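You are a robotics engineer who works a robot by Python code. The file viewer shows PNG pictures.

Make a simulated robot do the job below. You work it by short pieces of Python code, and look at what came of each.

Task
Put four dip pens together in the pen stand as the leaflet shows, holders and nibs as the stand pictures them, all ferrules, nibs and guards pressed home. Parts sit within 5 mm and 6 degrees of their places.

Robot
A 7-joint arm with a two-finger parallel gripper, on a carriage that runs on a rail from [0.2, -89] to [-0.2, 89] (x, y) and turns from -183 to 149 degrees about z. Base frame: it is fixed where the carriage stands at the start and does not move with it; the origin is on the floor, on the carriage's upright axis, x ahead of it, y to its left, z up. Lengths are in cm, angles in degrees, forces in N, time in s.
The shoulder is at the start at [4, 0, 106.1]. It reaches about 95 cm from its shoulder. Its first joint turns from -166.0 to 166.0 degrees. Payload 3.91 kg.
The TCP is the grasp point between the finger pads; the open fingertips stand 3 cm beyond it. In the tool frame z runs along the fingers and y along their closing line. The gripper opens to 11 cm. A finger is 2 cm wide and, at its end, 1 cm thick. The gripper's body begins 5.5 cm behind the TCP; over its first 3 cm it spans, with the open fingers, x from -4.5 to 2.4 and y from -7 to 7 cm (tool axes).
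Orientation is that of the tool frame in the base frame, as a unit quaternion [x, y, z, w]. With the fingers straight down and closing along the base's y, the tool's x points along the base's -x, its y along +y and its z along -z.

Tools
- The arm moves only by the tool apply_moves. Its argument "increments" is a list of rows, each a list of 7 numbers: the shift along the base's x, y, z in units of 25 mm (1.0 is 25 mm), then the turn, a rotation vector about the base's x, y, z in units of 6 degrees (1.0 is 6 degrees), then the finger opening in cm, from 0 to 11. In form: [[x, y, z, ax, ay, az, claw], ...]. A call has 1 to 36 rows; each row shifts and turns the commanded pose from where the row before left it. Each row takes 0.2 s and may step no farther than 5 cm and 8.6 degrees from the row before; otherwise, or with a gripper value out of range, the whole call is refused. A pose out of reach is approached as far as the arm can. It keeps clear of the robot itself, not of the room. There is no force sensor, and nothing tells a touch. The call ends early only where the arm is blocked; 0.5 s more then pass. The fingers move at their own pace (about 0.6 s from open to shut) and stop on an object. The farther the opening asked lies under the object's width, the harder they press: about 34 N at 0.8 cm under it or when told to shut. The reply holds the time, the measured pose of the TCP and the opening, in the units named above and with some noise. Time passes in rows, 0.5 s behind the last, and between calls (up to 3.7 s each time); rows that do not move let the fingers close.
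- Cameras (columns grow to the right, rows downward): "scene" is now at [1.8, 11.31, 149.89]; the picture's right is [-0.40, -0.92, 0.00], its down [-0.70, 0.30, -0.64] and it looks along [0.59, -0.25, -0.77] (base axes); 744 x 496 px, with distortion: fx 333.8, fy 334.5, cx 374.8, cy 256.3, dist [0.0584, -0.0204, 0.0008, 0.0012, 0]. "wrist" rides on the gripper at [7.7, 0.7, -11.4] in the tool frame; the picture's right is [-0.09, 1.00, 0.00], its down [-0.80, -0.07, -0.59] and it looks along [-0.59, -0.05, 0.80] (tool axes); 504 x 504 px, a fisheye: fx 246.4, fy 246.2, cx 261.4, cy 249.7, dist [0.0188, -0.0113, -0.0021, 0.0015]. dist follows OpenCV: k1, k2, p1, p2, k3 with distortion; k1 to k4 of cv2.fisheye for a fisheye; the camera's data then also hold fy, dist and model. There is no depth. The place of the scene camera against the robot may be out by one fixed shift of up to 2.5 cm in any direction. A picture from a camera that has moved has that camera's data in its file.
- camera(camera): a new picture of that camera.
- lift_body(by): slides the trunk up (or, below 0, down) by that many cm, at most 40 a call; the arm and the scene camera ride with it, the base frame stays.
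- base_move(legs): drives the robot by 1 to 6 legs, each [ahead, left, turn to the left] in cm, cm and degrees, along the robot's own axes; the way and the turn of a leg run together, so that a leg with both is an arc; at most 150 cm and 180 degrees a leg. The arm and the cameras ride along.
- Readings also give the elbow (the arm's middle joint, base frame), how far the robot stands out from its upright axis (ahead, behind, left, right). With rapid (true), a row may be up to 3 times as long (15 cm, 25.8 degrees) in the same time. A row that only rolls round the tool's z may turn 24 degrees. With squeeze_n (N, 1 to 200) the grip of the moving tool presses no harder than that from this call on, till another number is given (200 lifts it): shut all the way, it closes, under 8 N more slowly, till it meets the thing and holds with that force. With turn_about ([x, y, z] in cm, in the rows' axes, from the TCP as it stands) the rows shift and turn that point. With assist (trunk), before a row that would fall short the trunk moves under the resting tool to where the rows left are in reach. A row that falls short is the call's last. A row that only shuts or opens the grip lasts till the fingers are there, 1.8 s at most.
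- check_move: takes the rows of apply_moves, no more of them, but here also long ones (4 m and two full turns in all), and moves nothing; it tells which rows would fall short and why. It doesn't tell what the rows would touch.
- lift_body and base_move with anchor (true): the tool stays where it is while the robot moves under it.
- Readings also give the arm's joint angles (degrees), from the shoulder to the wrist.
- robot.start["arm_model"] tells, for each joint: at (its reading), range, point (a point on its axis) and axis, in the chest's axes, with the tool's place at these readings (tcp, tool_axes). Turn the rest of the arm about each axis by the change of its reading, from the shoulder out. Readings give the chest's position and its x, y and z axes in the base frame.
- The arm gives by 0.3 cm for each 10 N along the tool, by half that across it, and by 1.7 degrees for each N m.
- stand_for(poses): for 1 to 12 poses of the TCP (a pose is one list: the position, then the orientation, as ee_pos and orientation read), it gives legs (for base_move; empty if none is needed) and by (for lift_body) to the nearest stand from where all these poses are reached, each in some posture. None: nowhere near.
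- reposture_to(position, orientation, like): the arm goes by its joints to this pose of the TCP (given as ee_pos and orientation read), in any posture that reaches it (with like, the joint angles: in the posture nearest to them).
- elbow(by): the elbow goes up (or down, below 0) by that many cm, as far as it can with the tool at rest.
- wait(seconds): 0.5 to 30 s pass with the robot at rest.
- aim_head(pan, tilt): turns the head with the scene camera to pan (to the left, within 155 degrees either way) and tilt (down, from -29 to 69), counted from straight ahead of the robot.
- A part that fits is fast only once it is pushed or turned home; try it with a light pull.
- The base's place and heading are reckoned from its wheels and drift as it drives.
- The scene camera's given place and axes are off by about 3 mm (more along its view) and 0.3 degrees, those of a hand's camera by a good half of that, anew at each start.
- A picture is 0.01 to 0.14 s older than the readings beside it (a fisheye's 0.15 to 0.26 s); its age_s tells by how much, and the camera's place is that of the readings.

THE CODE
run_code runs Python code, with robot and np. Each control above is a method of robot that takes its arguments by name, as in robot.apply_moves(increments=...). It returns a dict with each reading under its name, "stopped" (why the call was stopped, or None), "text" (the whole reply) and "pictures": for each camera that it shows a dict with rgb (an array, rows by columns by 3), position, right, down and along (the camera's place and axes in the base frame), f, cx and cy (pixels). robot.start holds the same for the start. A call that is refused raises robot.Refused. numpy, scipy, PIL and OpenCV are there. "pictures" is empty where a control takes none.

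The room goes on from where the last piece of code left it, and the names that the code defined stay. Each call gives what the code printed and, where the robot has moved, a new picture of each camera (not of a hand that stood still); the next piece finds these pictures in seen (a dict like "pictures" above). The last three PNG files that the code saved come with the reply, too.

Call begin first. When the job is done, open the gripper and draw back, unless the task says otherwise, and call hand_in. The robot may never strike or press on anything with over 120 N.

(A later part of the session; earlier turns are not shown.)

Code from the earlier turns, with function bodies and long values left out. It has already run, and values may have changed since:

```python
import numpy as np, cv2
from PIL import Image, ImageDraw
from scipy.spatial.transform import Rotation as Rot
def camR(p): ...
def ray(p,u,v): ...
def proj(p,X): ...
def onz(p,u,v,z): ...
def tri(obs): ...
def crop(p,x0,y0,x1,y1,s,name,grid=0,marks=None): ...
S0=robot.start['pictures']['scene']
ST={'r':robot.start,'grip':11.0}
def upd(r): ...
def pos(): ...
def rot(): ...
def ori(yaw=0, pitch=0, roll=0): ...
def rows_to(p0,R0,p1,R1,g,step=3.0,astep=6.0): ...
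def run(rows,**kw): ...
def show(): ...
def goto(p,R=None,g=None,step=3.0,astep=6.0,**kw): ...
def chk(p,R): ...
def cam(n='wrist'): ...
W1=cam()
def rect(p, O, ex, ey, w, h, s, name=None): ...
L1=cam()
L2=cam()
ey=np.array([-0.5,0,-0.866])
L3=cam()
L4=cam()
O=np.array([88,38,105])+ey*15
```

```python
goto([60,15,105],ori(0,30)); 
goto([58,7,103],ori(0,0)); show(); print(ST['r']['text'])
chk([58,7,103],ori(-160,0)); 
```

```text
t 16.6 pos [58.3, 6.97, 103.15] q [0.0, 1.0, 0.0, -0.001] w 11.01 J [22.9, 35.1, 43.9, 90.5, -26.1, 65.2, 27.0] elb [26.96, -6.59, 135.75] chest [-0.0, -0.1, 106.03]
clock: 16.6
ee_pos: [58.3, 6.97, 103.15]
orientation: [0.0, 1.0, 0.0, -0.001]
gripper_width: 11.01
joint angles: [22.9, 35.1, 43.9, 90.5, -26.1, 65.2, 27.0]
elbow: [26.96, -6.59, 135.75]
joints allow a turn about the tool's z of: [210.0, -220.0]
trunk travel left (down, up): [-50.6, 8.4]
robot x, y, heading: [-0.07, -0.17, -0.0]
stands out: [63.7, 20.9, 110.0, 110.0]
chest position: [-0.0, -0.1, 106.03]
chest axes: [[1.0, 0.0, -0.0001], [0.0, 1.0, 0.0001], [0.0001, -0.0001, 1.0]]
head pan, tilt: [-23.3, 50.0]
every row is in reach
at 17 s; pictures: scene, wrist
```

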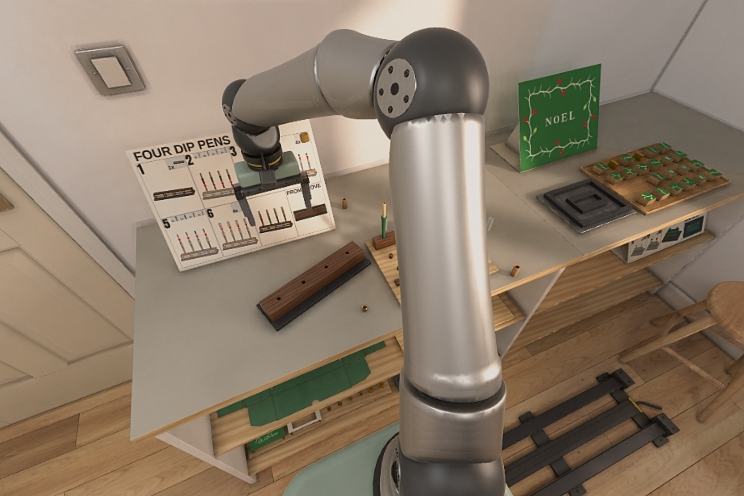

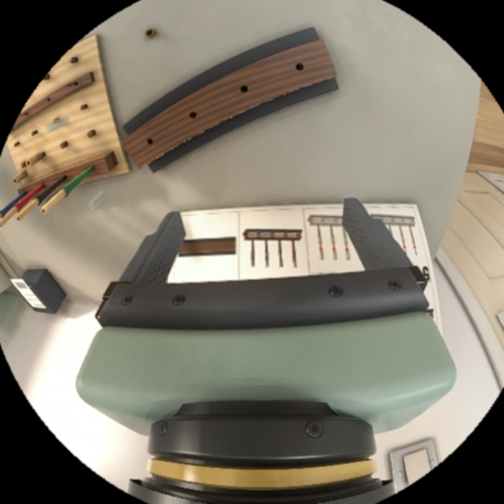

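```python
for i in range(5):
    upd(robot.wait(seconds=0.5)); show()
for i in range(2):
    run([[0,0,0,0,0,0,11]]); show()
CAL=[cam()]
for yaw in (-53,-107,-160):
    goto([58,7,100],ori(yaw,0),astep=8); show(); upd(robot.wait(seconds=0.5)); show(); CAL.append(cam())
goto([63,8,96],ori(-160,0)); upd(robot.wait(seconds=0.5)); show(); CAL.append(cam())
crop(CAL[-1],80,30,440,280,4,'a.png');
```

```text
t 17.1 pos [58.31, 7.02, 103.12] q [0.0, 1.0, -0.002, -0.001] w 11.01 J [22.7, 35.1, 43.9, 90.5, -26.2, 65.2, 27.1] elb [26.96, -6.59, 135.75] chest [-0.0, -0.09, 106.03]
t 17.6 pos [58.3, 7.02, 103.12] q [0.0, 1.0, -0.002, 0.0] w 11.01 J [22.7, 35.1, 43.9, 90.5, -26.2, 65.2, 27.2] elb [26.96, -6.59, 135.75] chest [-0.01, -0.09, 106.03]
t 18.1 pos [58.3, 7.02, 103.13] q [0.0, 1.0, -0.002, 0.0] w 11.01 J [22.7, 35.1, 43.9, 90.5, -26.2, 65.2, 27.2] elb [26.96, -6.59, 135.75] chest [-0.01, -0.09, 106.03]
t 18.6 pos [58.3, 7.02, 103.13] q [0.0, 1.0, -0.002, 0.0] w 11.01 J [22.7, 35.1, 43.9, 90.5, -26.2, 65.2, 27.2] elb [26.96, -6.59, 135.75] chest [-0.01, -0.09, 106.03]
t 19.1 pos [58.31, 7.02, 103.13] q [0.0, 1.0, -0.002, 0.0] w 11.01 J [22.7, 35.1, 43.9, 90.5, -26.2, 65.2, 27.2] elb [26.96, -6.59, 135.75] chest [-0.01, -0.09, 106.03]
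t 19.4 pos [58.3, 7.02, 103.13] q [0.0, 1.0, -0.002, 0.0] w 11.01 J [22.7, 35.1, 43.9, 90.5, -26.2, 65.2, 27.2] elb [26.96, -6.59, 135.75] chest [-0.01, -0.09, 106.03]
t 19.7 pos [58.3, 7.02, 103.13] q [0.0, 1.0, -0.002, 0.0] w 11.01 J [22.7, 35.1, 43.9, 90.5, -26.2, 65.2, 27.2] elb [26.96, -6.59, 135.75] chest [-0.01, -0.09, 106.03]
t 21.5 pos [58.03, 7.1, 99.84] q [0.447, 0.895, -0.001, -0.002] w 11.01 J [14.6, 33.6, 30.9, 93.1, -19.3, 59.1, 75.3] elb [27.45, -4.05, 136.19] chest [-0.05, -0.01, 106.03]
t 22.0 pos [58.02, 7.1, 99.86] q [0.445, 0.895, -0.002, -0.003] w 11.01 J [14.6, 33.5, 30.9, 93.1, -19.3, 59.1, 75.2] elb [27.45, -4.05, 136.19] chest [-0.05, -0.01, 106.03]
t 23.7 pos [58.03, 7.05, 100.03] q [0.807, 0.591, -0.001, 0.002] w 11.01 J [6.1, 31.1, 18.8, 93.4, -11.9, 57.4, 124.2] elb [26.79, -1.35, 136.98] chest [0.06, -0.0, 106.17]
t 24.2 pos [58.02, 7.06, 100.03] q [0.805, 0.593, -0.001, 0.005] w 11.01 J [6.1, 31.1, 18.9, 93.4, -12.0, 57.4, 124.0] elb [26.79, -1.35, 136.98] chest [0.05, 0.01, 106.17]
t 26.0 pos [58.11, 6.97, 100.05] q [0.985, 0.172, 0.001, 0.0] w 11.01 J [-3.2, 30.1, 5.7, 93.3, -3.4, 56.7, 170.1] elb [26.39, 1.4, 137.11] chest [0.05, 0.01, 106.17]
t 26.5 pos [58.11, 6.99, 100.05] q [0.985, 0.175, 0.001, 0.0] w 11.01 J [-3.2, 30.1, 5.7, 93.3, -3.4, 56.7, 169.9] elb [26.39, 1.4, 137.11] chest [0.05, 0.01, 106.17]
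t 28.0 pos [63.02, 7.95, 96.08] q [0.985, 0.175, 0.001, 0.0] w 11.01 J [-10.2, 39.8, -3.7, 83.1, 2.8, 57.1, 165.7] elb [30.58, 4.58, 132.89] chest [0.06, 0.01, 106.14]
at 28 s; pictures: scene, wrist, a.png
```

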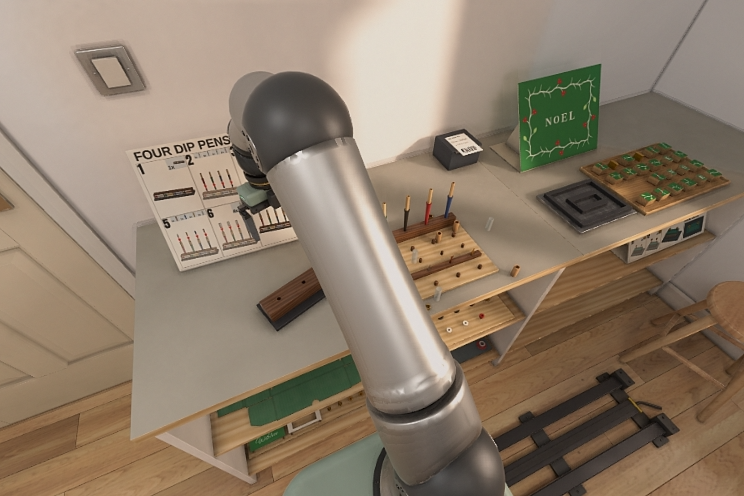

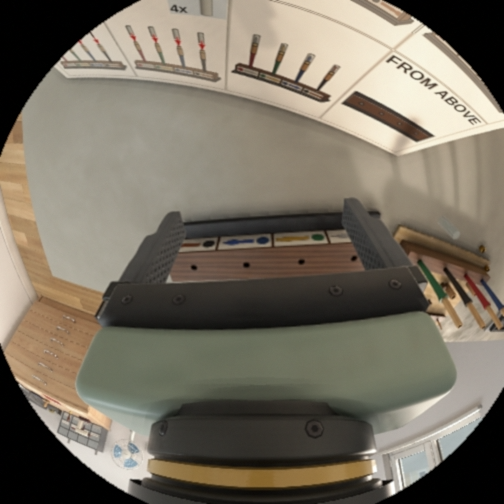

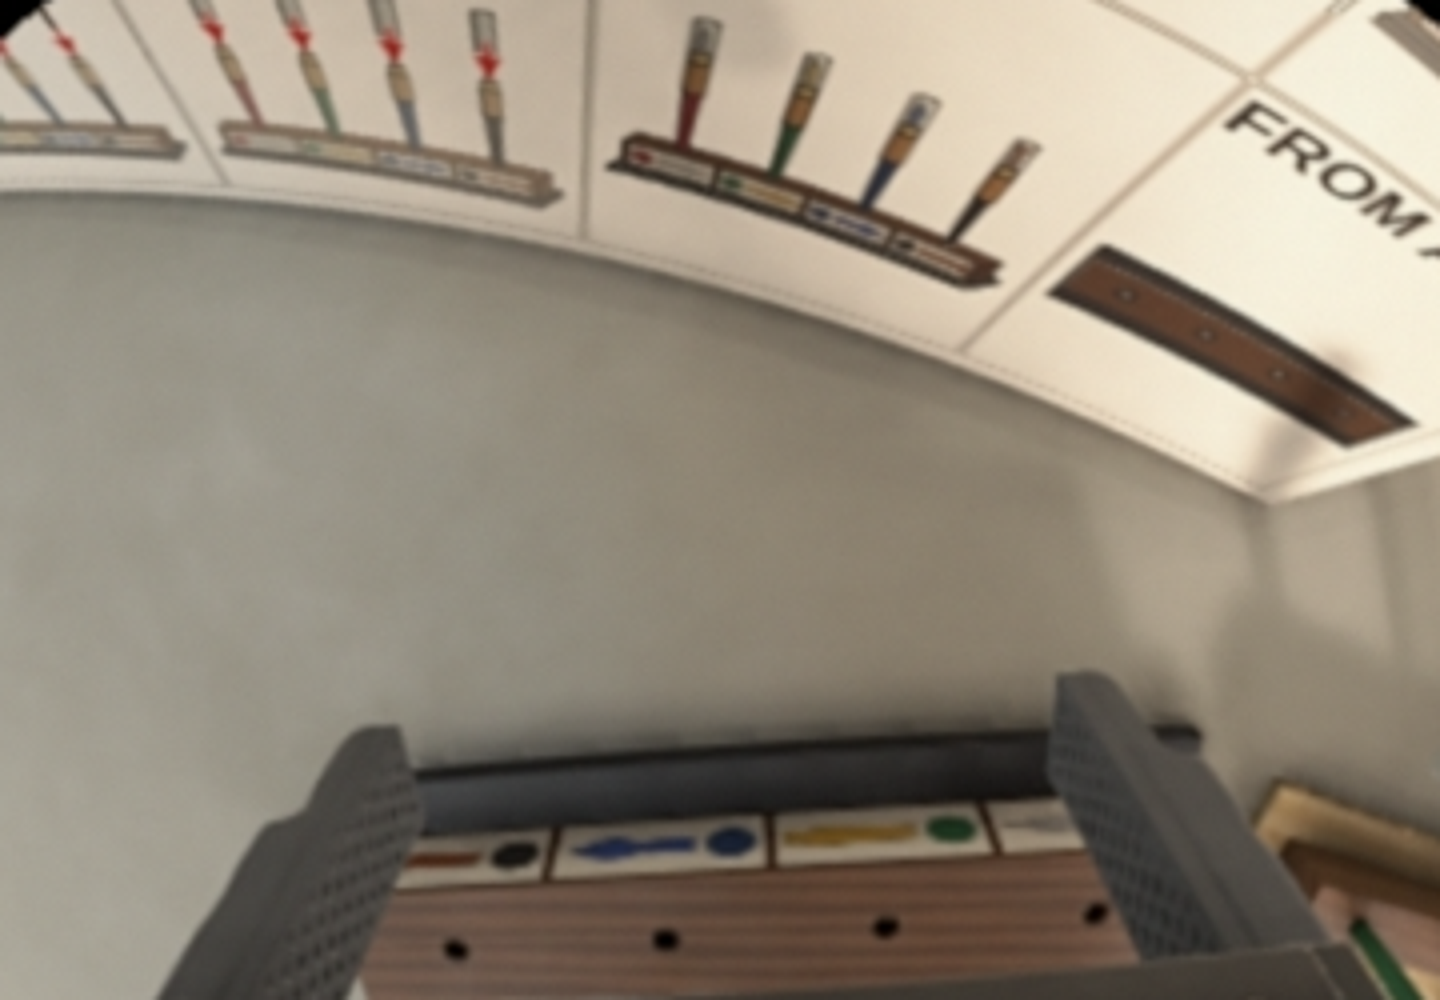

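```python
def settle(): upd(robot.wait(seconds=0.5))
def snap():
    settle(); return cam()
goto([64.5,2,94],ori(-160,0)); CAL.append(snap()); show()
goto([60.5,12,94],ori(-160,0)); CAL.append(snap()); show()
ax=np.array([-0.336,0.942,0]); nb=np.array([0.942,0.336,0])
a=rect(CAL[-2],np.array([58.5,-4.9,83])+nb*2.3-ax*5,ax,[0,0,-1],31,6,45)
b=rect(CAL[-1],np.array([58.5,-4.9,83])+nb*2.3-ax*5,ax,[0,0,-1],31,6,45)
Image.fromarray(np.vstack([a,b])).save('a.png')
for (p,y,pt) in [([55,5,90],-160,0),([55,5,90],-115,0),([55,5,90],-70,0),([54,8,90],-25,0),([55,5,90],20,0),([55,7,90],65,0),([55,7,90],110,0),([55,7,92],110,20),([55,7,92],20,25),([58,7,92],20,-15)]:
    goto(p,ori(y,pt),astep=8); CAL.append(snap()); show()
```

```text
t 29.5 pos [64.25, 2.18, 94.09] q [0.985, 0.17, 0.001, 0.0] w 11.01 J [-5.0, 42.5, -4.6, 81.7, 3.7, 55.8, 159.9] elb [32.24, 1.98, 131.72] chest [0.05, 0.01, 106.14]
t 31.2 pos [60.51, 11.98, 93.81] q [0.985, 0.175, -0.002, -0.001] w 11.01 J [-20.4, 39.8, -12.6, 87.9, 10.2, 53.6, 164.5] elb [29.7, 8.71, 132.93] chest [-0.12, 0.04, 106.05]
t 32.8 pos [55.06, 4.85, 90.1] q [0.985, 0.175, 0.001, 0.0] w 11.01 J [-15.5, 35.3, -13.0, 104.1, 11.2, 41.7, 156.4] elb [28.13, 6.23, 134.75] chest [-0.13, 0.04, 106.05]
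t 34.9 pos [54.93, 5.13, 89.85] q [0.844, 0.536, 0.002, 0.001] w 11.01 J [-7.9, 34.8, -2.8, 104.3, 2.5, 40.9, 118.9] elb [28.45, 3.0, 135.27] chest [-0.13, 0.04, 106.05]
t 37.0 pos [55.14, 5.06, 90.13] q [0.574, 0.819, -0.002, -0.001] w 11.01 J [1.2, 35.0, 8.9, 103.8, -7.9, 42.0, 82.0] elb [28.75, -0.39, 134.92] chest [-0.12, 0.04, 106.03]
t 39.1 pos [54.02, 7.91, 89.95] q [0.215, 0.977, -0.002, 0.001] w 11.01 J [5.6, 35.3, 19.0, 105.7, -16.9, 41.6, 47.7] elb [28.75, -1.17, 135.08] chest [-0.13, 0.04, 106.03]
t 41.2 pos [54.84, 4.83, 90.05] q [-0.173, 0.985, 0.003, -0.001] w 11.01 J [18.2, 38.5, 31.1, 104.5, -26.8, 44.6, 6.9] elb [29.56, -6.39, 133.95] chest [-0.03, 0.04, 106.24]
t 43.3 pos [55.11, 7.09, 89.92] q [-0.536, 0.844, -0.001, 0.002] w 11.01 J [22.4, 42.4, 41.2, 103.8, -37.1, 47.8, -27.6] elb [30.67, -8.31, 132.37] chest [0.04, -0.07, 106.11]
t 45.4 pos [55.1, 7.01, 90.15] q [0.819, -0.573, -0.001, 0.0] w 11.01 J [28.8, 46.9, 50.9, 103.6, -45.4, 52.6, -67.0] elb [31.15, -11.57, 130.12] chest [0.04, -0.07, 106.07]
t 46.9 pos [54.93, 7.14, 91.99] q [0.807, -0.565, -0.14, -0.098] w 11.01 J [40.4, 54.4, 61.2, 99.7, -32.2, 56.1, -81.4] elb [30.66, -18.31, 126.97] chest [0.05, -0.07, 106.07]
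t 50.1 pos [54.95, 7.0, 92.02] q [-0.171, 0.961, 0.04, 0.214] w 11.01 J [11.6, 27.5, 19.8, 120.7, -14.2, 9.1, -2.3] elb [24.81, -2.87, 138.25] chest [0.04, -0.07, 106.07]
t 52.2 pos [58.01, 7.0, 91.91] q [-0.173, 0.976, -0.026, -0.128] w 11.01 J [2.9, 44.9, 17.6, 84.6, -16.1, 67.8, -0.6] elb [33.23, -0.35, 130.76] chest [0.02, 0.03, 106.23]
at 52 s; pictures: scene, wrist, a.png
```

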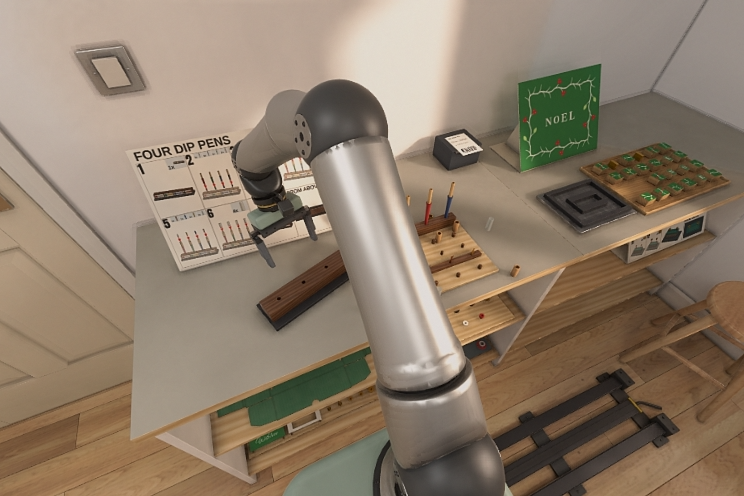

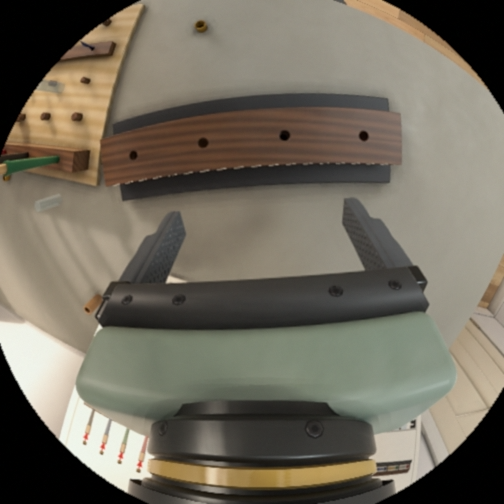

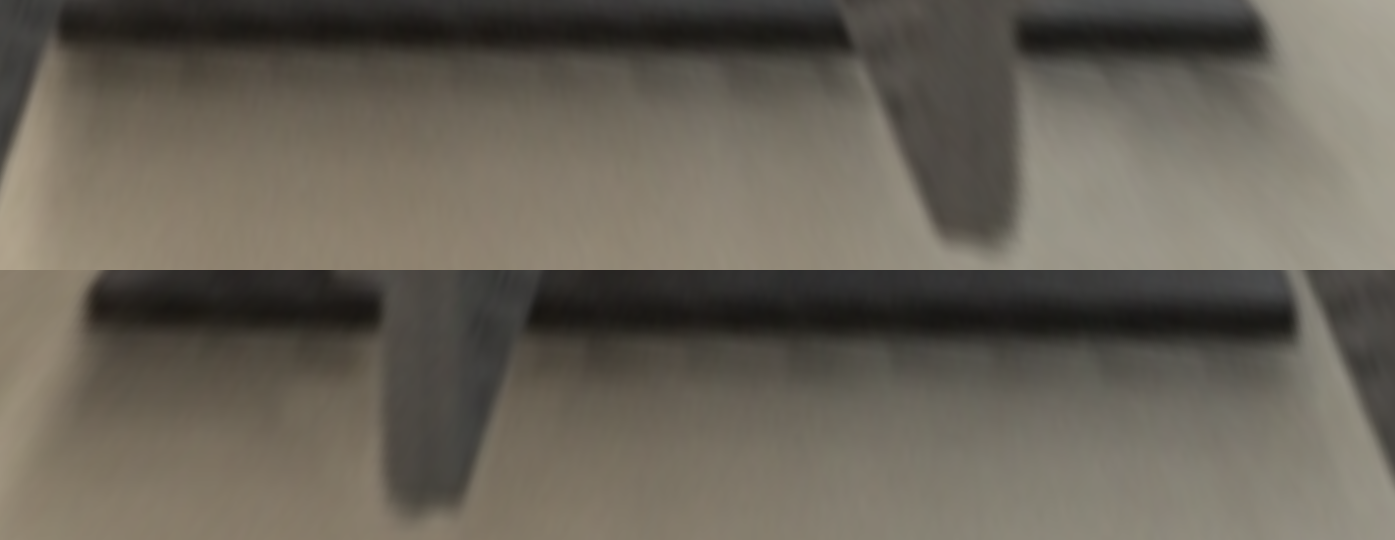

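```python
hs=[((279,298.5),(363.5,135.5),(193.5,267)),((303.5,282),(284.5,135.5),(246,264.5)),((326,267),(203,142.5),(301,261.5)),((347,253),(133,155),(353.5,258))]
H=[]
for s,a,b in hs:
    X,e=tri([(CAL[-1],*a),(CAL[4],*b)]); H.append(X); print(X.round(2),e, tri([(CAL[-1],*a),(CAL[4],*b),(S0,*s)]))
H=np.array(H)
ims=[]
for p in CAL:
    ims.append(np.array(crop(p,0,0,504,300,0.7,None,marks=proj(p,H))))
while len(ims)%4: ims.append(ims[0]*0)
Image.fromarray(np.vstack([np.hstack(ims[i:i+4]) for i in range(0,len(ims),4)])).save('a.png')
```

```text
[49.11 13.08 84.61] [0.026, 0.026] (array([49.05502278, 13.73254301, 84.41180345]), [0.576, 0.615, 1.168])
[51.35  6.81 84.7 ] [0.021, 0.021] (array([51.37868223,  7.37735537, 84.71215592]), [0.588, 0.54, 1.124])
[53.51  0.56 84.73] [0.001, 0.001] (array([53.59542459,  1.19173716, 85.00520628]), [0.539, 0.52, 1.025])
[55.7  -5.7  84.72] [0.009, 0.009] (array([55.77127882, -4.9126513 , 85.194843  ]), [0.456, 0.503, 0.846])
at 52 s; pictures: a.png
```

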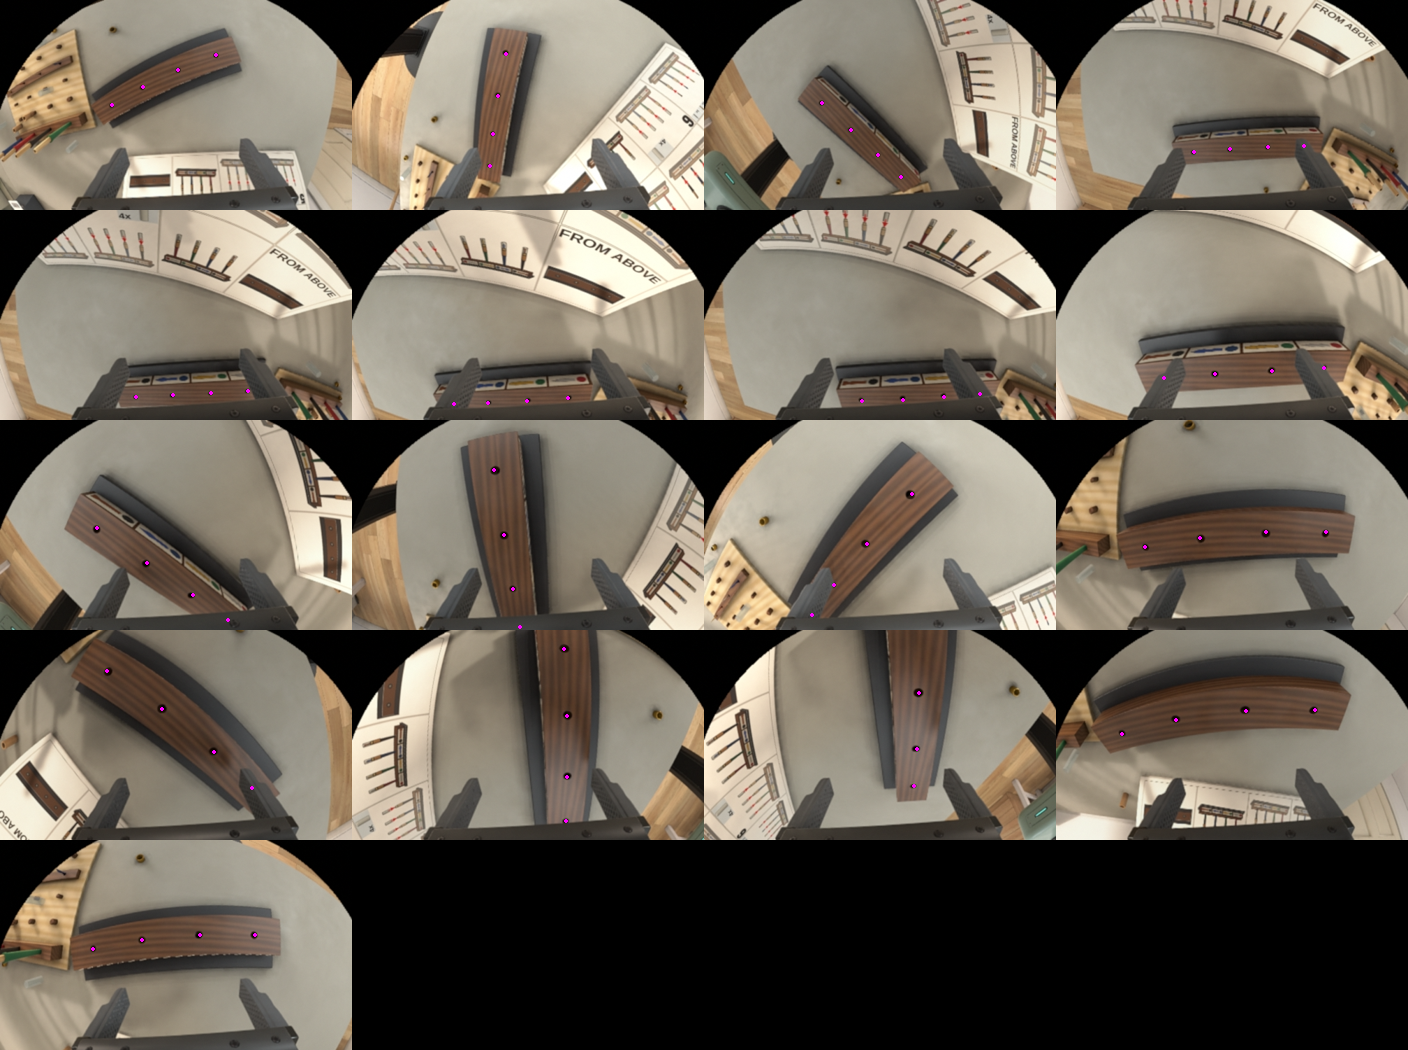

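```python
from scipy.optimize import least_squares
from scipy import ndimage as ndi
allp=CAL+[L1,L2,L3,L4,W1]
tc=np.array([Rot.from_quat(p['q']).inv().apply(p['position']-p['ee']) for p in allp]); print(tc.mean(0),tc.std(0))
Rs=Rot.concatenate([Rot.from_quat(p['q']).inv()*Rot.from_matrix(camR(p).T) for p in allp]); Rc0=Rs.mean(); tc0=tc.mean(0); print(Rc0.as_matrix().T,(Rs*Rc0.inv()).as_rotvec(degrees=True).std(0))
def toolpose(p):
    if 'Rt' not in p:
        p['Rt']=Rot.from_matrix(camR(p).T)*Rc0.inv(); p['pt']=p['position']-p['Rt'].apply(tc0)
    return p['pt'],p['Rt']
print(np.array([toolpose(p)[0]-p['ee'] for p in allp]).std(0))
def darkc(p,X,r=0.9,s=40,ret=False):
    im=rect(p,[X[0]-r,X[1]-r,X[2]],[1,0,0],[0,1,0],2*r,2*r,s).astype(float)
    g=im[...,0]
    yy,xx=np.mgrid[:g.shape[0],:g.shape[1]]; rr=np.hypot(xx-r*s+.5,yy-r*s+.5)/s
    ring=(rr>0.75*r)&(rr<r)
    bg=np.median(g[ring]); lo=np.percentile(g[rr<0.5*r],5)
    wood=np.mean((im[...,0][ring]>1.15*im[...,2][ring]))
    m=g<(bg+lo)/2; lab,n=ndi.label(m); l=lab[int(r*s),int(r*s)]
    if l==0: return None
    m=lab==l; area=m.sum()/s/s
    c=np.array([X[0]-r+(xx[m].mean()+.5)/s,X[1]-r+(yy[m].mean()+.5)/s,X[2]])
    return c,2*np.sqrt(area/np.pi),wood,im
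OBS=[];tiles=[]
for i,p in enumerate(CAL):
    row=[]
    for j in range(4):
        d=darkc(p,H[j])
        if d is None: row.append(np.zeros((72,72,3))); continue
        ok=d[2]>0.98 and 0.55<d[1]<1.0
        row.append(d[3]*(1.5 if ok else 0.6))
        if ok: OBS.append((i,j,proj(p,d[0]))); print(i,j,(d[0]-H[j]).round(2)[:2],round(d[1],2),end=' | ')
    tiles.append(np.vstack(row)); print()
Image.fromarray(np.hstack(tiles).clip(0,255).astype(np.uint8)).save('a.png')
a=rect(CAL[5],H[3]+[0,0,0.5]+nb*2.3-ax*5,ax,[0,0,-1],31,6,45)
b=rect(CAL[6],H[3]+[0,0,0.5]+nb*2.3-ax*5,ax,[0,0,-1],31,6,45)
Image.fromarray(np.vstack([a,b])).save('b.png')
```

```text
[  7.71926384   0.69004293 -11.41694084] [0.10818654 0.10078947 0.06565087]
[[-8.84573177e-02  9.96079823e-01  5.38066640e-04]
 [-8.00839754e-01 -7.07976991e-02 -5.94679219e-01]
 [-5.92309877e-01 -5.30346338e-02  8.03962895e-01]] [0.07753321 0.0639848  0.07794271]
[0.09401026 0.09432025 0.08229588]
0 0 [0.14 0.03] 0.8 | 0 1 [0.11 0.  ] 0.75 | 0 2 [ 0.14 -0.05] 0.78 | 0 3 [ 0.15 -0.07] 0.77 | 
1 0 [-0.02  0.13] 0.79 | 1 1 [-0.05  0.09] 0.83 | 1 2 [-0.02  0.08] 0.77 | 1 3 [-0.03  0.07] 0.79 | 
2 0 [0.05 0.06] 0.79 | 2 1 [0.02 0.07] 0.79 | 2 2 [0.07 0.09] 0.7 | 2 3 [0.07 0.1 ] 0.76 | 
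3 0 [-0.04  0.  ] 0.74 | 3 1 [-0.02 -0.02] 0.77 | 3 2 [ 0.04 -0.04] 0.76 | 
4 0 [-0.04  0.02] 0.72 | 4 1 [-0.03  0.01] 0.76 | 4 2 [0.01 0.  ] 0.71 | 
5 1 [ 0.19 -0.14] 0.76 | 5 2 [ 0.24 -0.13] 0.73 | 5 3 [ 0.21 -0.14] 0.76 | 
6 0 [0.31 0.1 ] 0.73 | 6 1 [0.29 0.15] 0.74 | 
7 1 [ 0.04 -0.05] 0.81 | 7 2 [0.04 0.  ] 0.77 | 
8 0 [-0.12 -0.04] 0.82 | 8 1 [-0.16 -0.02] 0.84 | 8 2 [-0.14  0.01] 0.79 | 
9 0 [ 0.12 -0.05] 0.84 | 9 1 [0.06 0.01] 0.84 | 9 2 [0.03 0.08] 0.78 | 
10 0 [ 0.02 -0.12] 0.8 | 10 1 [-0.07 -0.1 ] 0.84 | 
11 0 [0.15 0.13] 0.81 | 11 1 [0.08 0.09] 0.86 | 11 2 [0.09 0.09] 0.8 | 11 3 [0.07 0.12] 0.8 | 
12 1 [-0.03 -0.02] 0.84 | 12 2 [-0.02  0.03] 0.8 | 12 3 [-0.06  0.1 ] 0.84 | 
13 1 [-0.09 -0.1 ] 0.84 | 13 2 [-0.09 -0.1 ] 0.82 | 13 3 [-0.11 -0.07] 0.85 | 
14 0 [0.03 0.09] 0.75 | 14 1 [0.01 0.01] 0.82 | 14 2 [ 0.02 -0.01] 0.84 | 
15 0 [ 0.02 -0.06] 0.81 | 15 1 [-0.06 -0.08] 0.83 | 15 2 [-0.06 -0.05] 0.81 | 15 3 [-0.06  0.03] 0.8 | 
16 0 [ 0.01 -0.04] 0.83 | 16 1 [-0.02 -0.05] 0.8 | 16 2 [-0.   -0.03] 0.81 | 16 3 [-0.01  0.  ] 0.8 |
at 52 s; pictures: a.png, b.png
```

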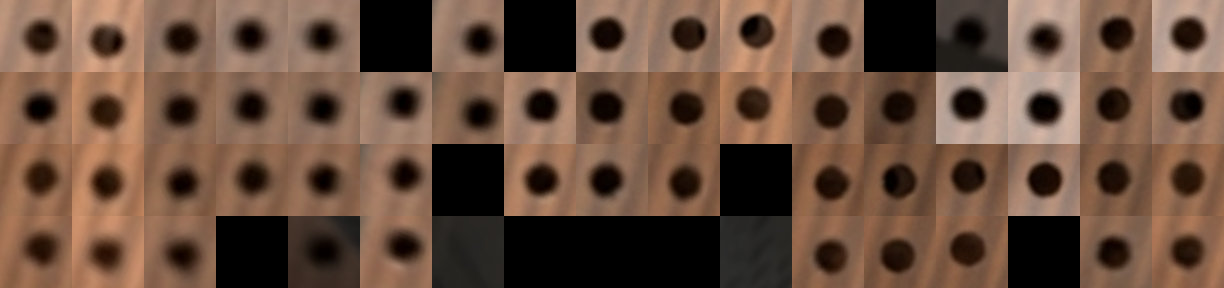

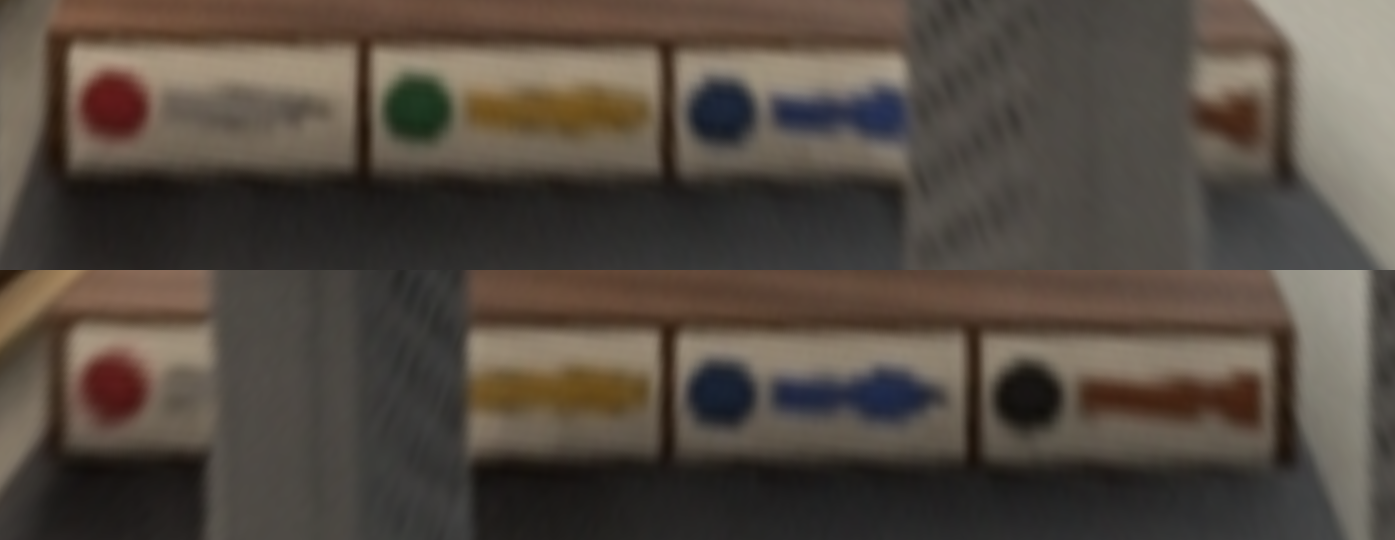

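```python
def mkcam(p,pt,Rt,x):
    q=dict(p); Rc=Rt*Rc0*Rot.from_rotvec(x[3:6],degrees=True); M=Rc.as_matrix()
    q['position']=pt+Rt.apply(tc0+x[:3]); q['right'],q['down'],q['along']=M.T
    return q
for mode in ('cam','ee','eepos_camrot','avg'):
    def res(x):
        Hs=x[6:].reshape(4,3); out=[]
        cs=[]
        for p in CAL:
            pt,Rt=toolpose(p)
            if mode=='ee': pt,Rt=p['ee'],Rot.from_quat(p['q'])
            if mode=='eepos_camrot': pt=p['ee']
            if mode=='avg': pt=(pt+p['ee'])/2
            cs.append(mkcam(p,pt,Rt,x))
        for i,j,uv in OBS: out+=list(proj(cs[i],Hs[j])-uv)
        return np.array(out+list(x[:3]/0.2*0.5)+list(x[3:6]/0.2*0.5))
    s=least_squares(res,np.r_[np.zeros(6),H.ravel()])
    print(mode,s.x[:6].round(3),'rms',np.sqrt(np.mean(s.fun[:-6]**2)).round(3)); print(s.x[6:].reshape(4,3).round(2))
print(np.array([toolpose(p)[0]-p['ee'] for p in CAL]).round(2))
for i in range(4):
    r=robot.camera(camera='wrist'); print(r.keys(), r['pictures']['wrist']['position'],r['pictures']['wrist']['along'])
```

```text
cam [ 0.19   0.012 -0.041 -0.274 -0.017  0.04 ] rms 0.791
[[49.09 13.14 84.53]
 [51.27  6.8  84.53]
 [53.48  0.48 84.54]
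 [55.67 -5.84 84.54]]
ee [ 0.143  0.043 -0.344  0.046 -0.071  0.106] rms 0.563
[[49.07 13.29 84.5 ]
 [51.28  6.86 84.52]
 [53.5   0.45 84.53]
 [55.73 -5.97 84.53]]
eepos_camrot [ 0.165  0.042 -0.338  0.002 -0.055  0.071] rms 0.54
[[49.06 13.29 84.49]
 [51.27  6.86 84.51]
 [53.5   0.44 84.52]
 [55.73 -5.98 84.52]]
avg [ 0.172  0.026 -0.181 -0.135 -0.034  0.055] rms 0.424
[[49.08 13.21 84.52]
 [51.28  6.83 84.53]
 [53.49  0.46 84.54]
 [55.7  -5.9  84.53]]
[[ 0.03  0.03 -0.08]
 [-0.1   0.08  0.01]
 [-0.11  0.05 -0.04]
 [-0.15 -0.06 -0.02]
 [-0.28  0.02  0.  ]
 [ 0.03 -0.13 -0.  ]
 [ 0.1  -0.1  -0.06]
 [-0.04  0.   -0.05]
 [-0.1  -0.07  0.12]
 [ 0.   -0.1  -0.02]
 [-0.04 -0.19  0.09]
 [ 0.13  0.19  0.14]
 [-0.06  0.06  0.03]
 [-0.18 -0.08 -0.05]
 [-0.03 -0.1   0.06]
 [ 0.02 -0.12 -0.13]
 [-0.15 -0.1  -0.  ]]
dict_keys(['stopped', 'text', 'taken', 'pictures']) [ 53.37   6.06 104.93] [ 0.362   0.0715 -0.9295]
dict_keys(['stopped', 'text', 'taken', 'pictures']) [ 53.37   6.06 104.93] [ 0.362   0.0715 -0.9295]
dict_keys(['stopped', 'text', 'taken', 'pictures']) [ 53.37   6.06 104.93] [ 0.362   0.0715 -0.9295]
dict_keys(['stopped', 'text', 'taken', 'pictures']) [ 53.37   6.06 104.93] [ 0.362   0.0715 -0.9295]
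at 52 s; pictures: none, as the robot has not moved
```

```python
XC=np.array([0.172,0.026,-0.181,-0.135,-0.034,0.055])
H=np.array([[49.08,13.21,84.52],[51.28,6.83,84.52],[53.49,0.46,84.52],[55.7,-5.9,84.52]])
def corr(p):
    pt,Rt=toolpose(p); q=mkcam(p,(pt+p['ee'])/2,Rt,XC); q['pt']=(pt+p['ee'])/2; return q
goto([53,3.8,91],ori(19,0)); p0=snap(); c0=corr(p0); show()
def holes(p,c=c0):
    q=dict(c); q['rgb']=p['rgb']
    return np.array([darkc(q,h)[0] for h in H])
h0=holes(p0); print((h0-H).round(2))
cum=np.zeros(3)
for d in [(0.05,0,0)]*3+[(-0.05,0,0)]*4+[(0,0.05,0)]*3+[(0,-0.05,0)]*4+[(0.2,0,0),(-0.2,0,0),(0,0.2,0),(0,-0.2,0),(0,0,3),(0,0,-3),(0,3,0),(0,-3,0),(-3,0,0),(3,0,0)]:
    run([[d[0]/2.5,d[1]/2.5,d[2]/2.5,0,0,0,11]]); cum+=d; p=snap()
    if np.abs(cum).max()>1: continue
    h=holes(p); dd=-(h-h0)
    sc=np.linalg.norm(h[0]-h[3])/np.linalg.norm(h0[0]-h0[3])
    print(cum.round(2),'vis',dd.mean(0)[:2].round(3),'dz',round((1/sc-1)*18,3),'ee',(p['ee']-p0['ee']).round(2),'cam',(toolpose(p)[0]-toolpose(p0)[0]).round(2),(toolpose(p)[1]*toolpose(p0)[1].inv()).as_rotvec(degrees=True).round(2))
```

```text
t 53.7 pos [52.94, 3.87, 90.89] q [-0.164, 0.986, -0.001, -0.001] w 11.01 J [10.1, 32.8, 18.5, 108.5, -15.3, 41.2, -1.7] elb [27.46, -2.95, 136.34] chest [0.01, 0.03, 106.23]
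[[-0.1   0.02  0.  ]
 [-0.08  0.03  0.  ]
 [-0.07  0.04  0.  ]
 [-0.09  0.05  0.  ]]
[0.05 0.   0.  ] vis [ 0.094 -0.047] dz 0.006 ee [ 0.19 -0.04 -0.03] cam [ 0.12 -0.08  0.04] [-0.11 -0.05 -0.04]
[0.1 0.  0. ] vis [ 0.144 -0.054] dz 0.021 ee [ 0.22 -0.17  0.03] cam [ 0.24 -0.08  0.08] [-0.09  0.01 -0.11]
Traceback (most recent call last):
  File "code14", line 15, in <module>
    h=holes(p); dd=-(h-h0)
  File "code14", line 9, in holes
    return np.array([darkc(q,h)[0] for h in H])
                     ~~~~~~~~~~^^^
TypeError: 'NoneType' object is not subscriptable
at 57 s; pictures: scene, wrist
```

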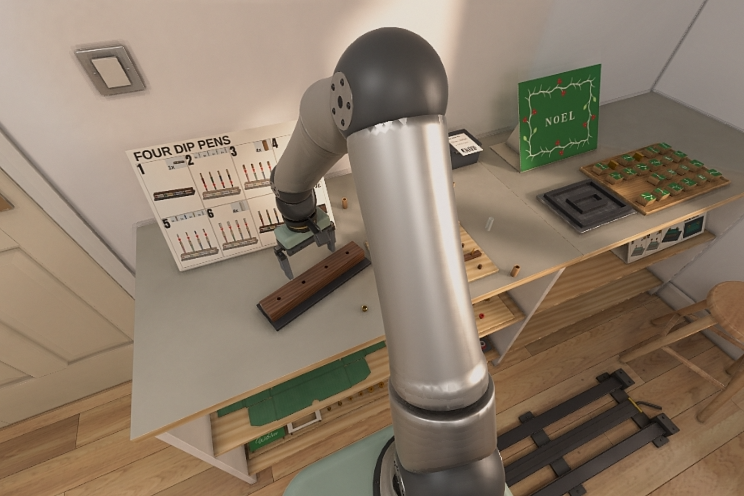

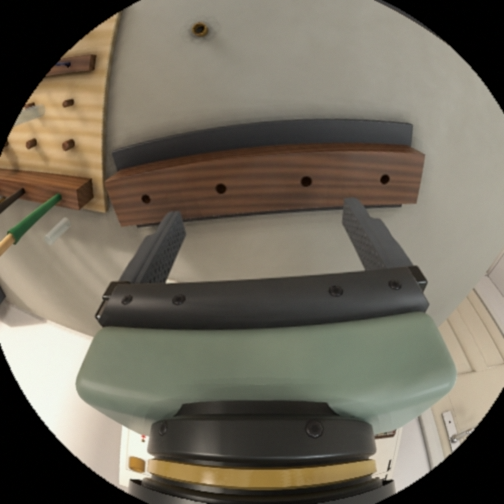

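```python
def darkc(p,X,r=0.9,s=40,it=3):
    X=np.array(X,float)
    for k in range(it):
        im=rect(p,[X[0]-r,X[1]-r,X[2]],[1,0,0],[0,1,0],2*r,2*r,s).astype(float)
        g=ndi.gaussian_filter(im[...,0],1)
        yy,xx=np.mgrid[:g.shape[0],:g.shape[1]]; rr=np.hypot(xx-r*s+.5,yy-r*s+.5)/s
        ring=(rr>0.7*r)&(rr<r)
        bg=np.median(g[ring]); lo=np.percentile(g[rr<0.7*r],8)
        wood=np.mean((im[...,0][ring]>1.15*im[...,2][ring]))
        m=(g<bg*0.55+lo*0.45)&(rr<r); lab,n=ndi.label(m)
        l=1+np.argmax([((lab==i+1)&(rr<0.6*r)).sum() for i in range(n)])
        m=ndi.binary_fill_holes(lab==l); area=m.sum()/s/s
        X=np.array([X[0]-r+(xx[m].mean()+.5)/s,X[1]-r+(yy[m].mean()+.5)/s,X[2]])
    return X,2*np.sqrt(area/np.pi),wood,im
h0=holes(p0)
for d in [(0,0,0)]+[(-0.05,0,0)]*4+[(0,0.05,0)]*3+[(0,-0.05,0)]*4+[(0.2,0,0),(-0.2,0,0),(0,0.2,0),(0,-0.2,0),(0,0,3),(0,0,-3),(0,3,0),(0,-3,0),(-3,0,0),(3,0,0)]:
    run([[d[0]/2.5,d[1]/2.5,d[2]/2.5,0,0,0,11]]); cum+=d; p=snap()
    if np.abs(cum).max()>1: continue
    h=holes(p); dd=-(h-h0)
    sc=np.linalg.norm(h[0]-h[3])/np.linalg.norm(h0[0]-h0[3])
    print(cum.round(2),'vis',dd.mean(0)[:2].round(3),'dz',round((1/sc-1)*18,3),'ee',(p['ee']-p0['ee']).round(2),'cam',(toolpose(p)[0]-toolpose(p0)[0]).round(2),(toolpose(p)[1]*toolpose(p0)[1].inv()).as_rotvec(degrees=True).round(2))
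```

```text
[0.15 0.   0.  ] vis [ 0.272 -0.085] dz 0.116 ee [ 0.31 -0.16  0.31] cam [ 0.35 -0.15  0.2 ] [-0.07  0.03 -0.07]
[0.1 0.  0. ] vis [ 0.273 -0.083] dz 0.118 ee [ 0.31 -0.16  0.31] cam [ 0.35 -0.14  0.2 ] [-0.07  0.03 -0.07]
[0.05 0.   0.  ] vis [ 0.186 -0.04 ] dz 0.122 ee [ 0.28 -0.08  0.2 ] cam [ 0.13 -0.05  0.15] [-0.15  0.01 -0.02]
[0. 0. 0.] vis [ 0.182 -0.041] dz 0.117 ee [ 0.28 -0.08  0.19] cam [ 0.13 -0.05  0.15] [-0.15  0.02 -0.02]
[-0.05  0.    0.  ] vis [ 0.054 -0.095] dz 0.116 ee [ 0.05 -0.2   0.19] cam [-0.01 -0.1   0.12] [-0.05 -0.04  0.02]
[-0.05  0.05  0.  ] vis [ 0.057 -0.093] dz 0.115 ee [ 0.05 -0.2   0.19] cam [-0.01 -0.1   0.12] [-0.05 -0.03  0.02]
[-0.05  0.1   0.  ] vis [0.001 0.041] dz 0.109 ee [-0.03 -0.1   0.03] cam [-0.01 -0.01  0.15] [-0.05 -0.08 -0.16]
[-0.05  0.15  0.  ] vis [0.002 0.04 ] dz 0.113 ee [-0.03 -0.1   0.03] cam [ 0.   -0.02  0.15] [-0.05 -0.08 -0.16]
[-0.05  0.1   0.  ] vis [0.004 0.038] dz 0.11 ee [-0.03 -0.1   0.03] cam [ 0.   -0.02  0.15] [-0.05 -0.08 -0.16]
[-0.05  0.05  0.  ] vis [-0.037 -0.055] dz 0.114 ee [-0.12 -0.19  0.09] cam [-0.1  -0.08  0.16] [ 0.    0.07 -0.07]
[-0.05  0.    0.  ] vis [-0.036 -0.052] dz 0.107 ee [-0.11 -0.19  0.09] cam [-0.1  -0.08  0.16] [ 0.    0.07 -0.07]
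[-0.05 -0.05  0.  ] vis [ 0.062 -0.096] dz 0.117 ee [ 0.01 -0.09  0.1 ] cam [ 0.01 -0.07  0.12] [-0.03 -0.04  0.  ]
[ 0.15 -0.05  0.  ] vis [ 0.204 -0.185] dz 0.007 ee [ 0.29 -0.19  0.1 ] cam [ 0.23 -0.3  -0.04] [-0.06 -0.03 -0.06]
[-0.05 -0.05  0.  ] vis [-0.031 -0.193] dz 0.015 ee [ 0.09 -0.37  0.17] cam [-0.02 -0.3  -0.02] [-0.1   0.02 -0.04]
[-0.05  0.15  0.  ] vis [-0.031  0.039] dz 0.011 ee [-0.07 -0.06  0.01] cam [ 0.02 -0.02  0.13] [-0.03 -0.03  0.03]
[-0.05 -0.05  0.  ] vis [ 0.02  -0.184] dz 0.121 ee [ 0.06 -0.25  0.08] cam [ 0.02 -0.28  0.15] [-0.04 -0.09 -0.02]
[-0.05 -0.05  0.  ] vis [ 0.129 -0.038] dz 0.084 ee [ 0.18 -0.11  0.17] cam [ 0.14 -0.04  0.05] [-0.06  0.02 -0.06]
[-0.05 -0.05  0.  ] vis [-0.021 -0.017] dz 0.141 ee [-0.06 -0.11  0.21] cam [-0.08 -0.16  0.18] [-0.09  0.04  0.  ]
[-0.05 -0.05  0.  ] vis [-0.093 -0.165] dz 0.06 ee [-0.11 -0.26  0.06] cam [-0.05 -0.3   0.11] [-0.07 -0.09 -0.11]
at 78 s; pictures: scene, wrist
```

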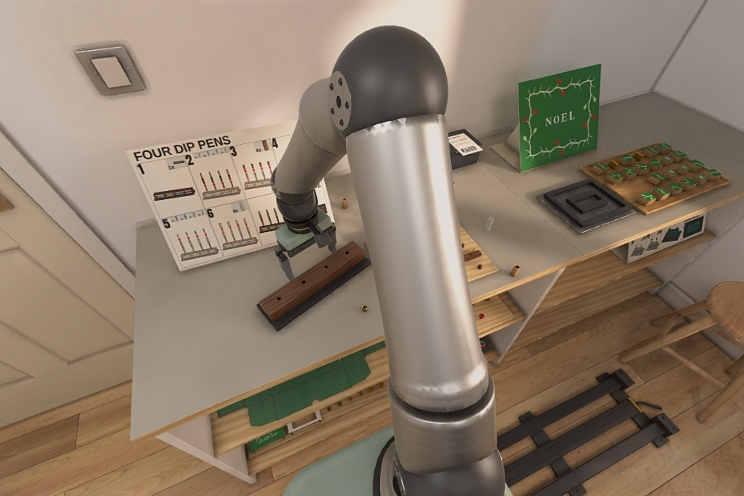

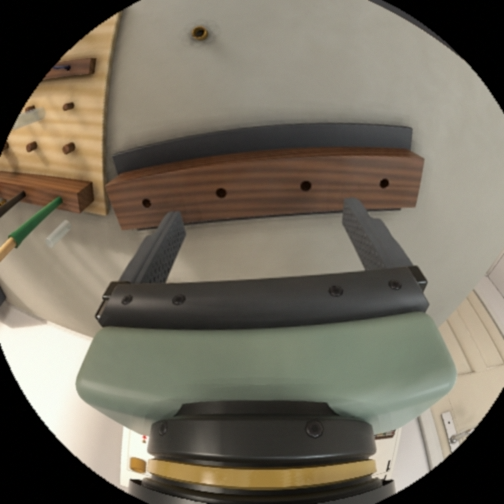

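```python
lib3=r'''
def sync():
    ST['cp']=pos(); ST['cR']=rot()
def go(p=None,R=None,g=None,step=3.0,astep=7.0,d=None,**kw):
    if g is not None: ST['grip']=g
    if R is None: R=ST['cR']
    if p is None: p=ST['cp'].copy()
    p=np.array(p,float)
    if d is not None: p=p+d
    r=run(rows_to(ST['cp'],ST['cR'],p,R,ST['grip'],step,astep),**kw)
    ST['cp']=p; ST['cR']=R
    e=pos()-p; ea=(rot()*R.inv()).magnitude()*57.3
    if r.get('stopped') or np.linalg.norm(e)>0.4 or ea>1.0:
        print('DEV',e.round(2),round(ea,2),r.get('stopped'))
        if r.get('stopped'): print(r['text']); raise RuntimeError('stopped')
    return r
def grip(g,**kw):
    ST['grip']=g; r=run([[0,0,0,0,0,0,float(g)]],**kw); return r['gripper_width']
def shot(w=True):
    if w: settle()
    p=cam(); pt,Rt=toolpose(p)
    P=(pt+p['ee'])/2
    if np.linalg.norm(P-ST['cp'])<0.3: P=(2*P+ST['cp'])/3
    q=mkcam(p,P,Rt,XC); q['pt']=P; q['cp']=ST['cp'].copy(); q['cR']=ST['cR']; q['raw']=p
    return q
'''
open('lib3.py','w').write(lib3); exec(lib3)
print((toolpose(p)[1]*ori(19).inv()).as_rotvec(degrees=True),(toolpose(p0)[1]*ori(19).inv()).as_rotvec(degrees=True))
ST['cp']=np.array([53.04,3.69,91.02])+cum; ST['cR']=Rot.concatenate([toolpose(p)[1],toolpose(p0)[1]]).mean()
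go([53,3,105],ori(0)); 
SV=[]
for P,y,pt in [([50,-16,104],0,0),([50,-36,104],0,0),([62,-36,104],0,0),([62,-16,104],0,0),([75,-20,104],0,0),([62,-28,104],-90,0),([48,-28,104],-90,0),([42,-36,104],0,0),([42,-14,104],0,0)]:
    go(P,ori(y,pt)); SV.append(shot()); print((SV[-1]['ee']-ST['cp']).round(2),(SV[-1]['Rt']*ST['cR'].inv()).as_rotvec(degrees=True).round(2))
def mont(ims,n,name):
    ims=[np.array(i) for i in ims]
    while len(ims)%n: ims.append(ims[0]*0)
    Image.fromarray(np.vstack([np.hstack(ims[i:i+n]) for i in range(0,len(ims),n)])).save(name)
mont([crop(p,0,0,504,300,1,None) for p in SV],3,'a.png')
```

```text
[-0.08654169 -0.00088421 -0.11294163] [-0.01288008  0.08663303  0.00040397]
[ 0.09 -0.03  0.11] [ 0.42 -0.2  -0.15]
[-0.15  0.01  0.03] [ 0.09 -0.02 -0.05]
[-0.02  0.19 -0.14] [ 0.2   0.11 -0.04]
[-0.05  0.2  -0.1 ] [ 0.03 -0.   -0.18]
DEV [-1.57  0.62 -0.22] 0.16 None
[-1.55  0.63 -0.24] [ 0.17  0.12 -0.1 ]
DEV [-1.54  0.57 -0.09] 0.47 None
[-1.53  0.61 -0.08] [-0.07 -0.17 -0.05]
DEV [-1.53  0.46 -0.13] 0.41 None
[-1.54  0.44 -0.12] [-0.07 -0.19 -0.07]
DEV [-1.44  0.51 -0.1 ] 0.53 None
[-1.48  0.5  -0.09] [ 0.49 -0.11 -0.  ]
DEV [-1.28  0.54  0.19] 0.43 None
[-1.27  0.58  0.19] [ 0.41 -0.1  -0.1 ]
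at 101 s; pictures: scene, wrist, a.png
```

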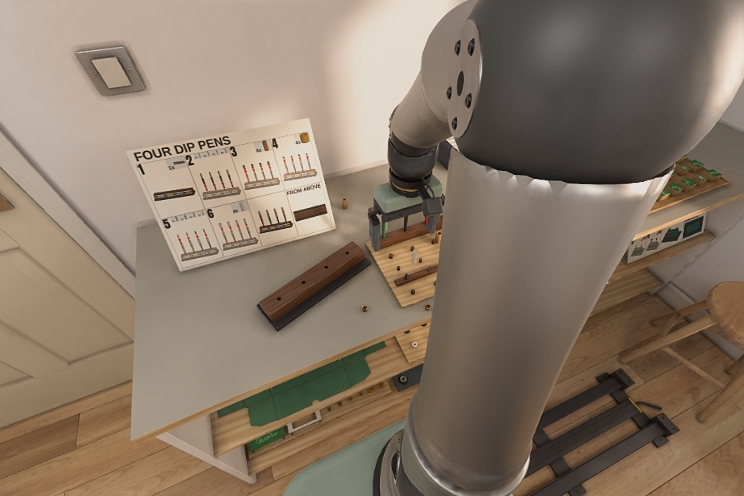

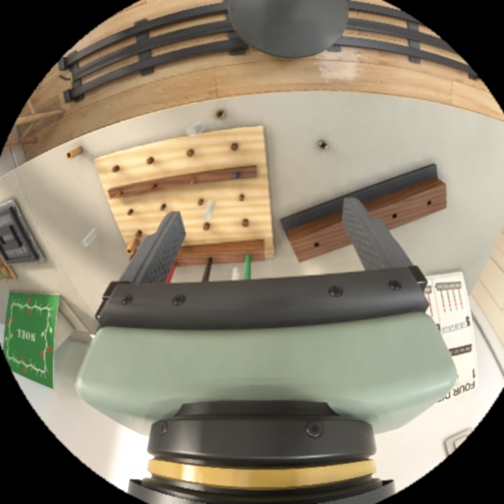

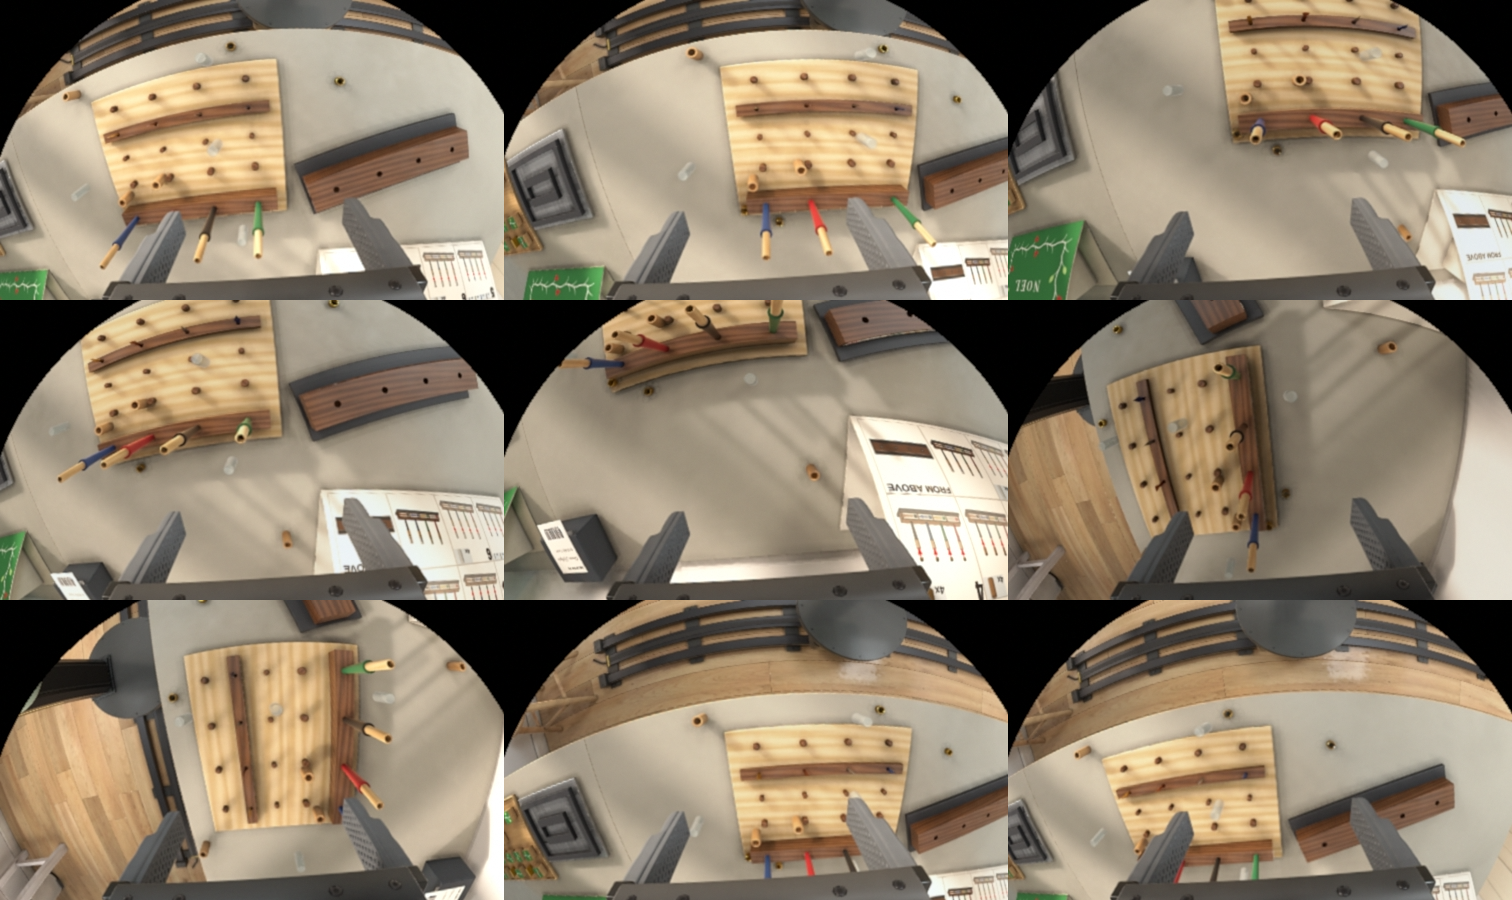

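```python
ST['cp']=ST['cp']+np.array([-1.45,0.53,-0.05])
def T(*o): 
    X,e=tri([(SV[i],u,v) for i,u,v in o]); return X.round(2),e
print('green top',T((0,258,254),(1,934-504,243),(3,241,437-300),(6,390,664-600)))
print('black top',T((0,198,259),(3,165,449-300),(6,387,738-600)))
print('red top',T((1,829-504,251),(2,1338-1008,134),(6,379,805-600)))
print('blue top',T((0,103,265),(1,766-504,255),(2,1255-1008,137)))
crop(SV[0],50,30,370,280,4,'a.png',grid=20); crop(SV[1],160,30,480,280,4,'b.png',grid=20); crop(SV[6],160,0,480,280,4,'c.png',grid=20);
```

```text
green top (array([ 57.52, -17.09,  95.74]), [0.095, 0.052, 0.024, 0.097])
black top (array([ 57.56, -23.58,  95.62]), [0.12, 0.047, 0.078])
red top (array([ 57.59, -30.08,  95.67]), [0.033, 0.137, 0.11])
blue top (array([ 57.7 , -36.66,  95.31]), [0.04, 0.038, 0.058])
at 101 s; pictures: a.png, b.png, c.png
```

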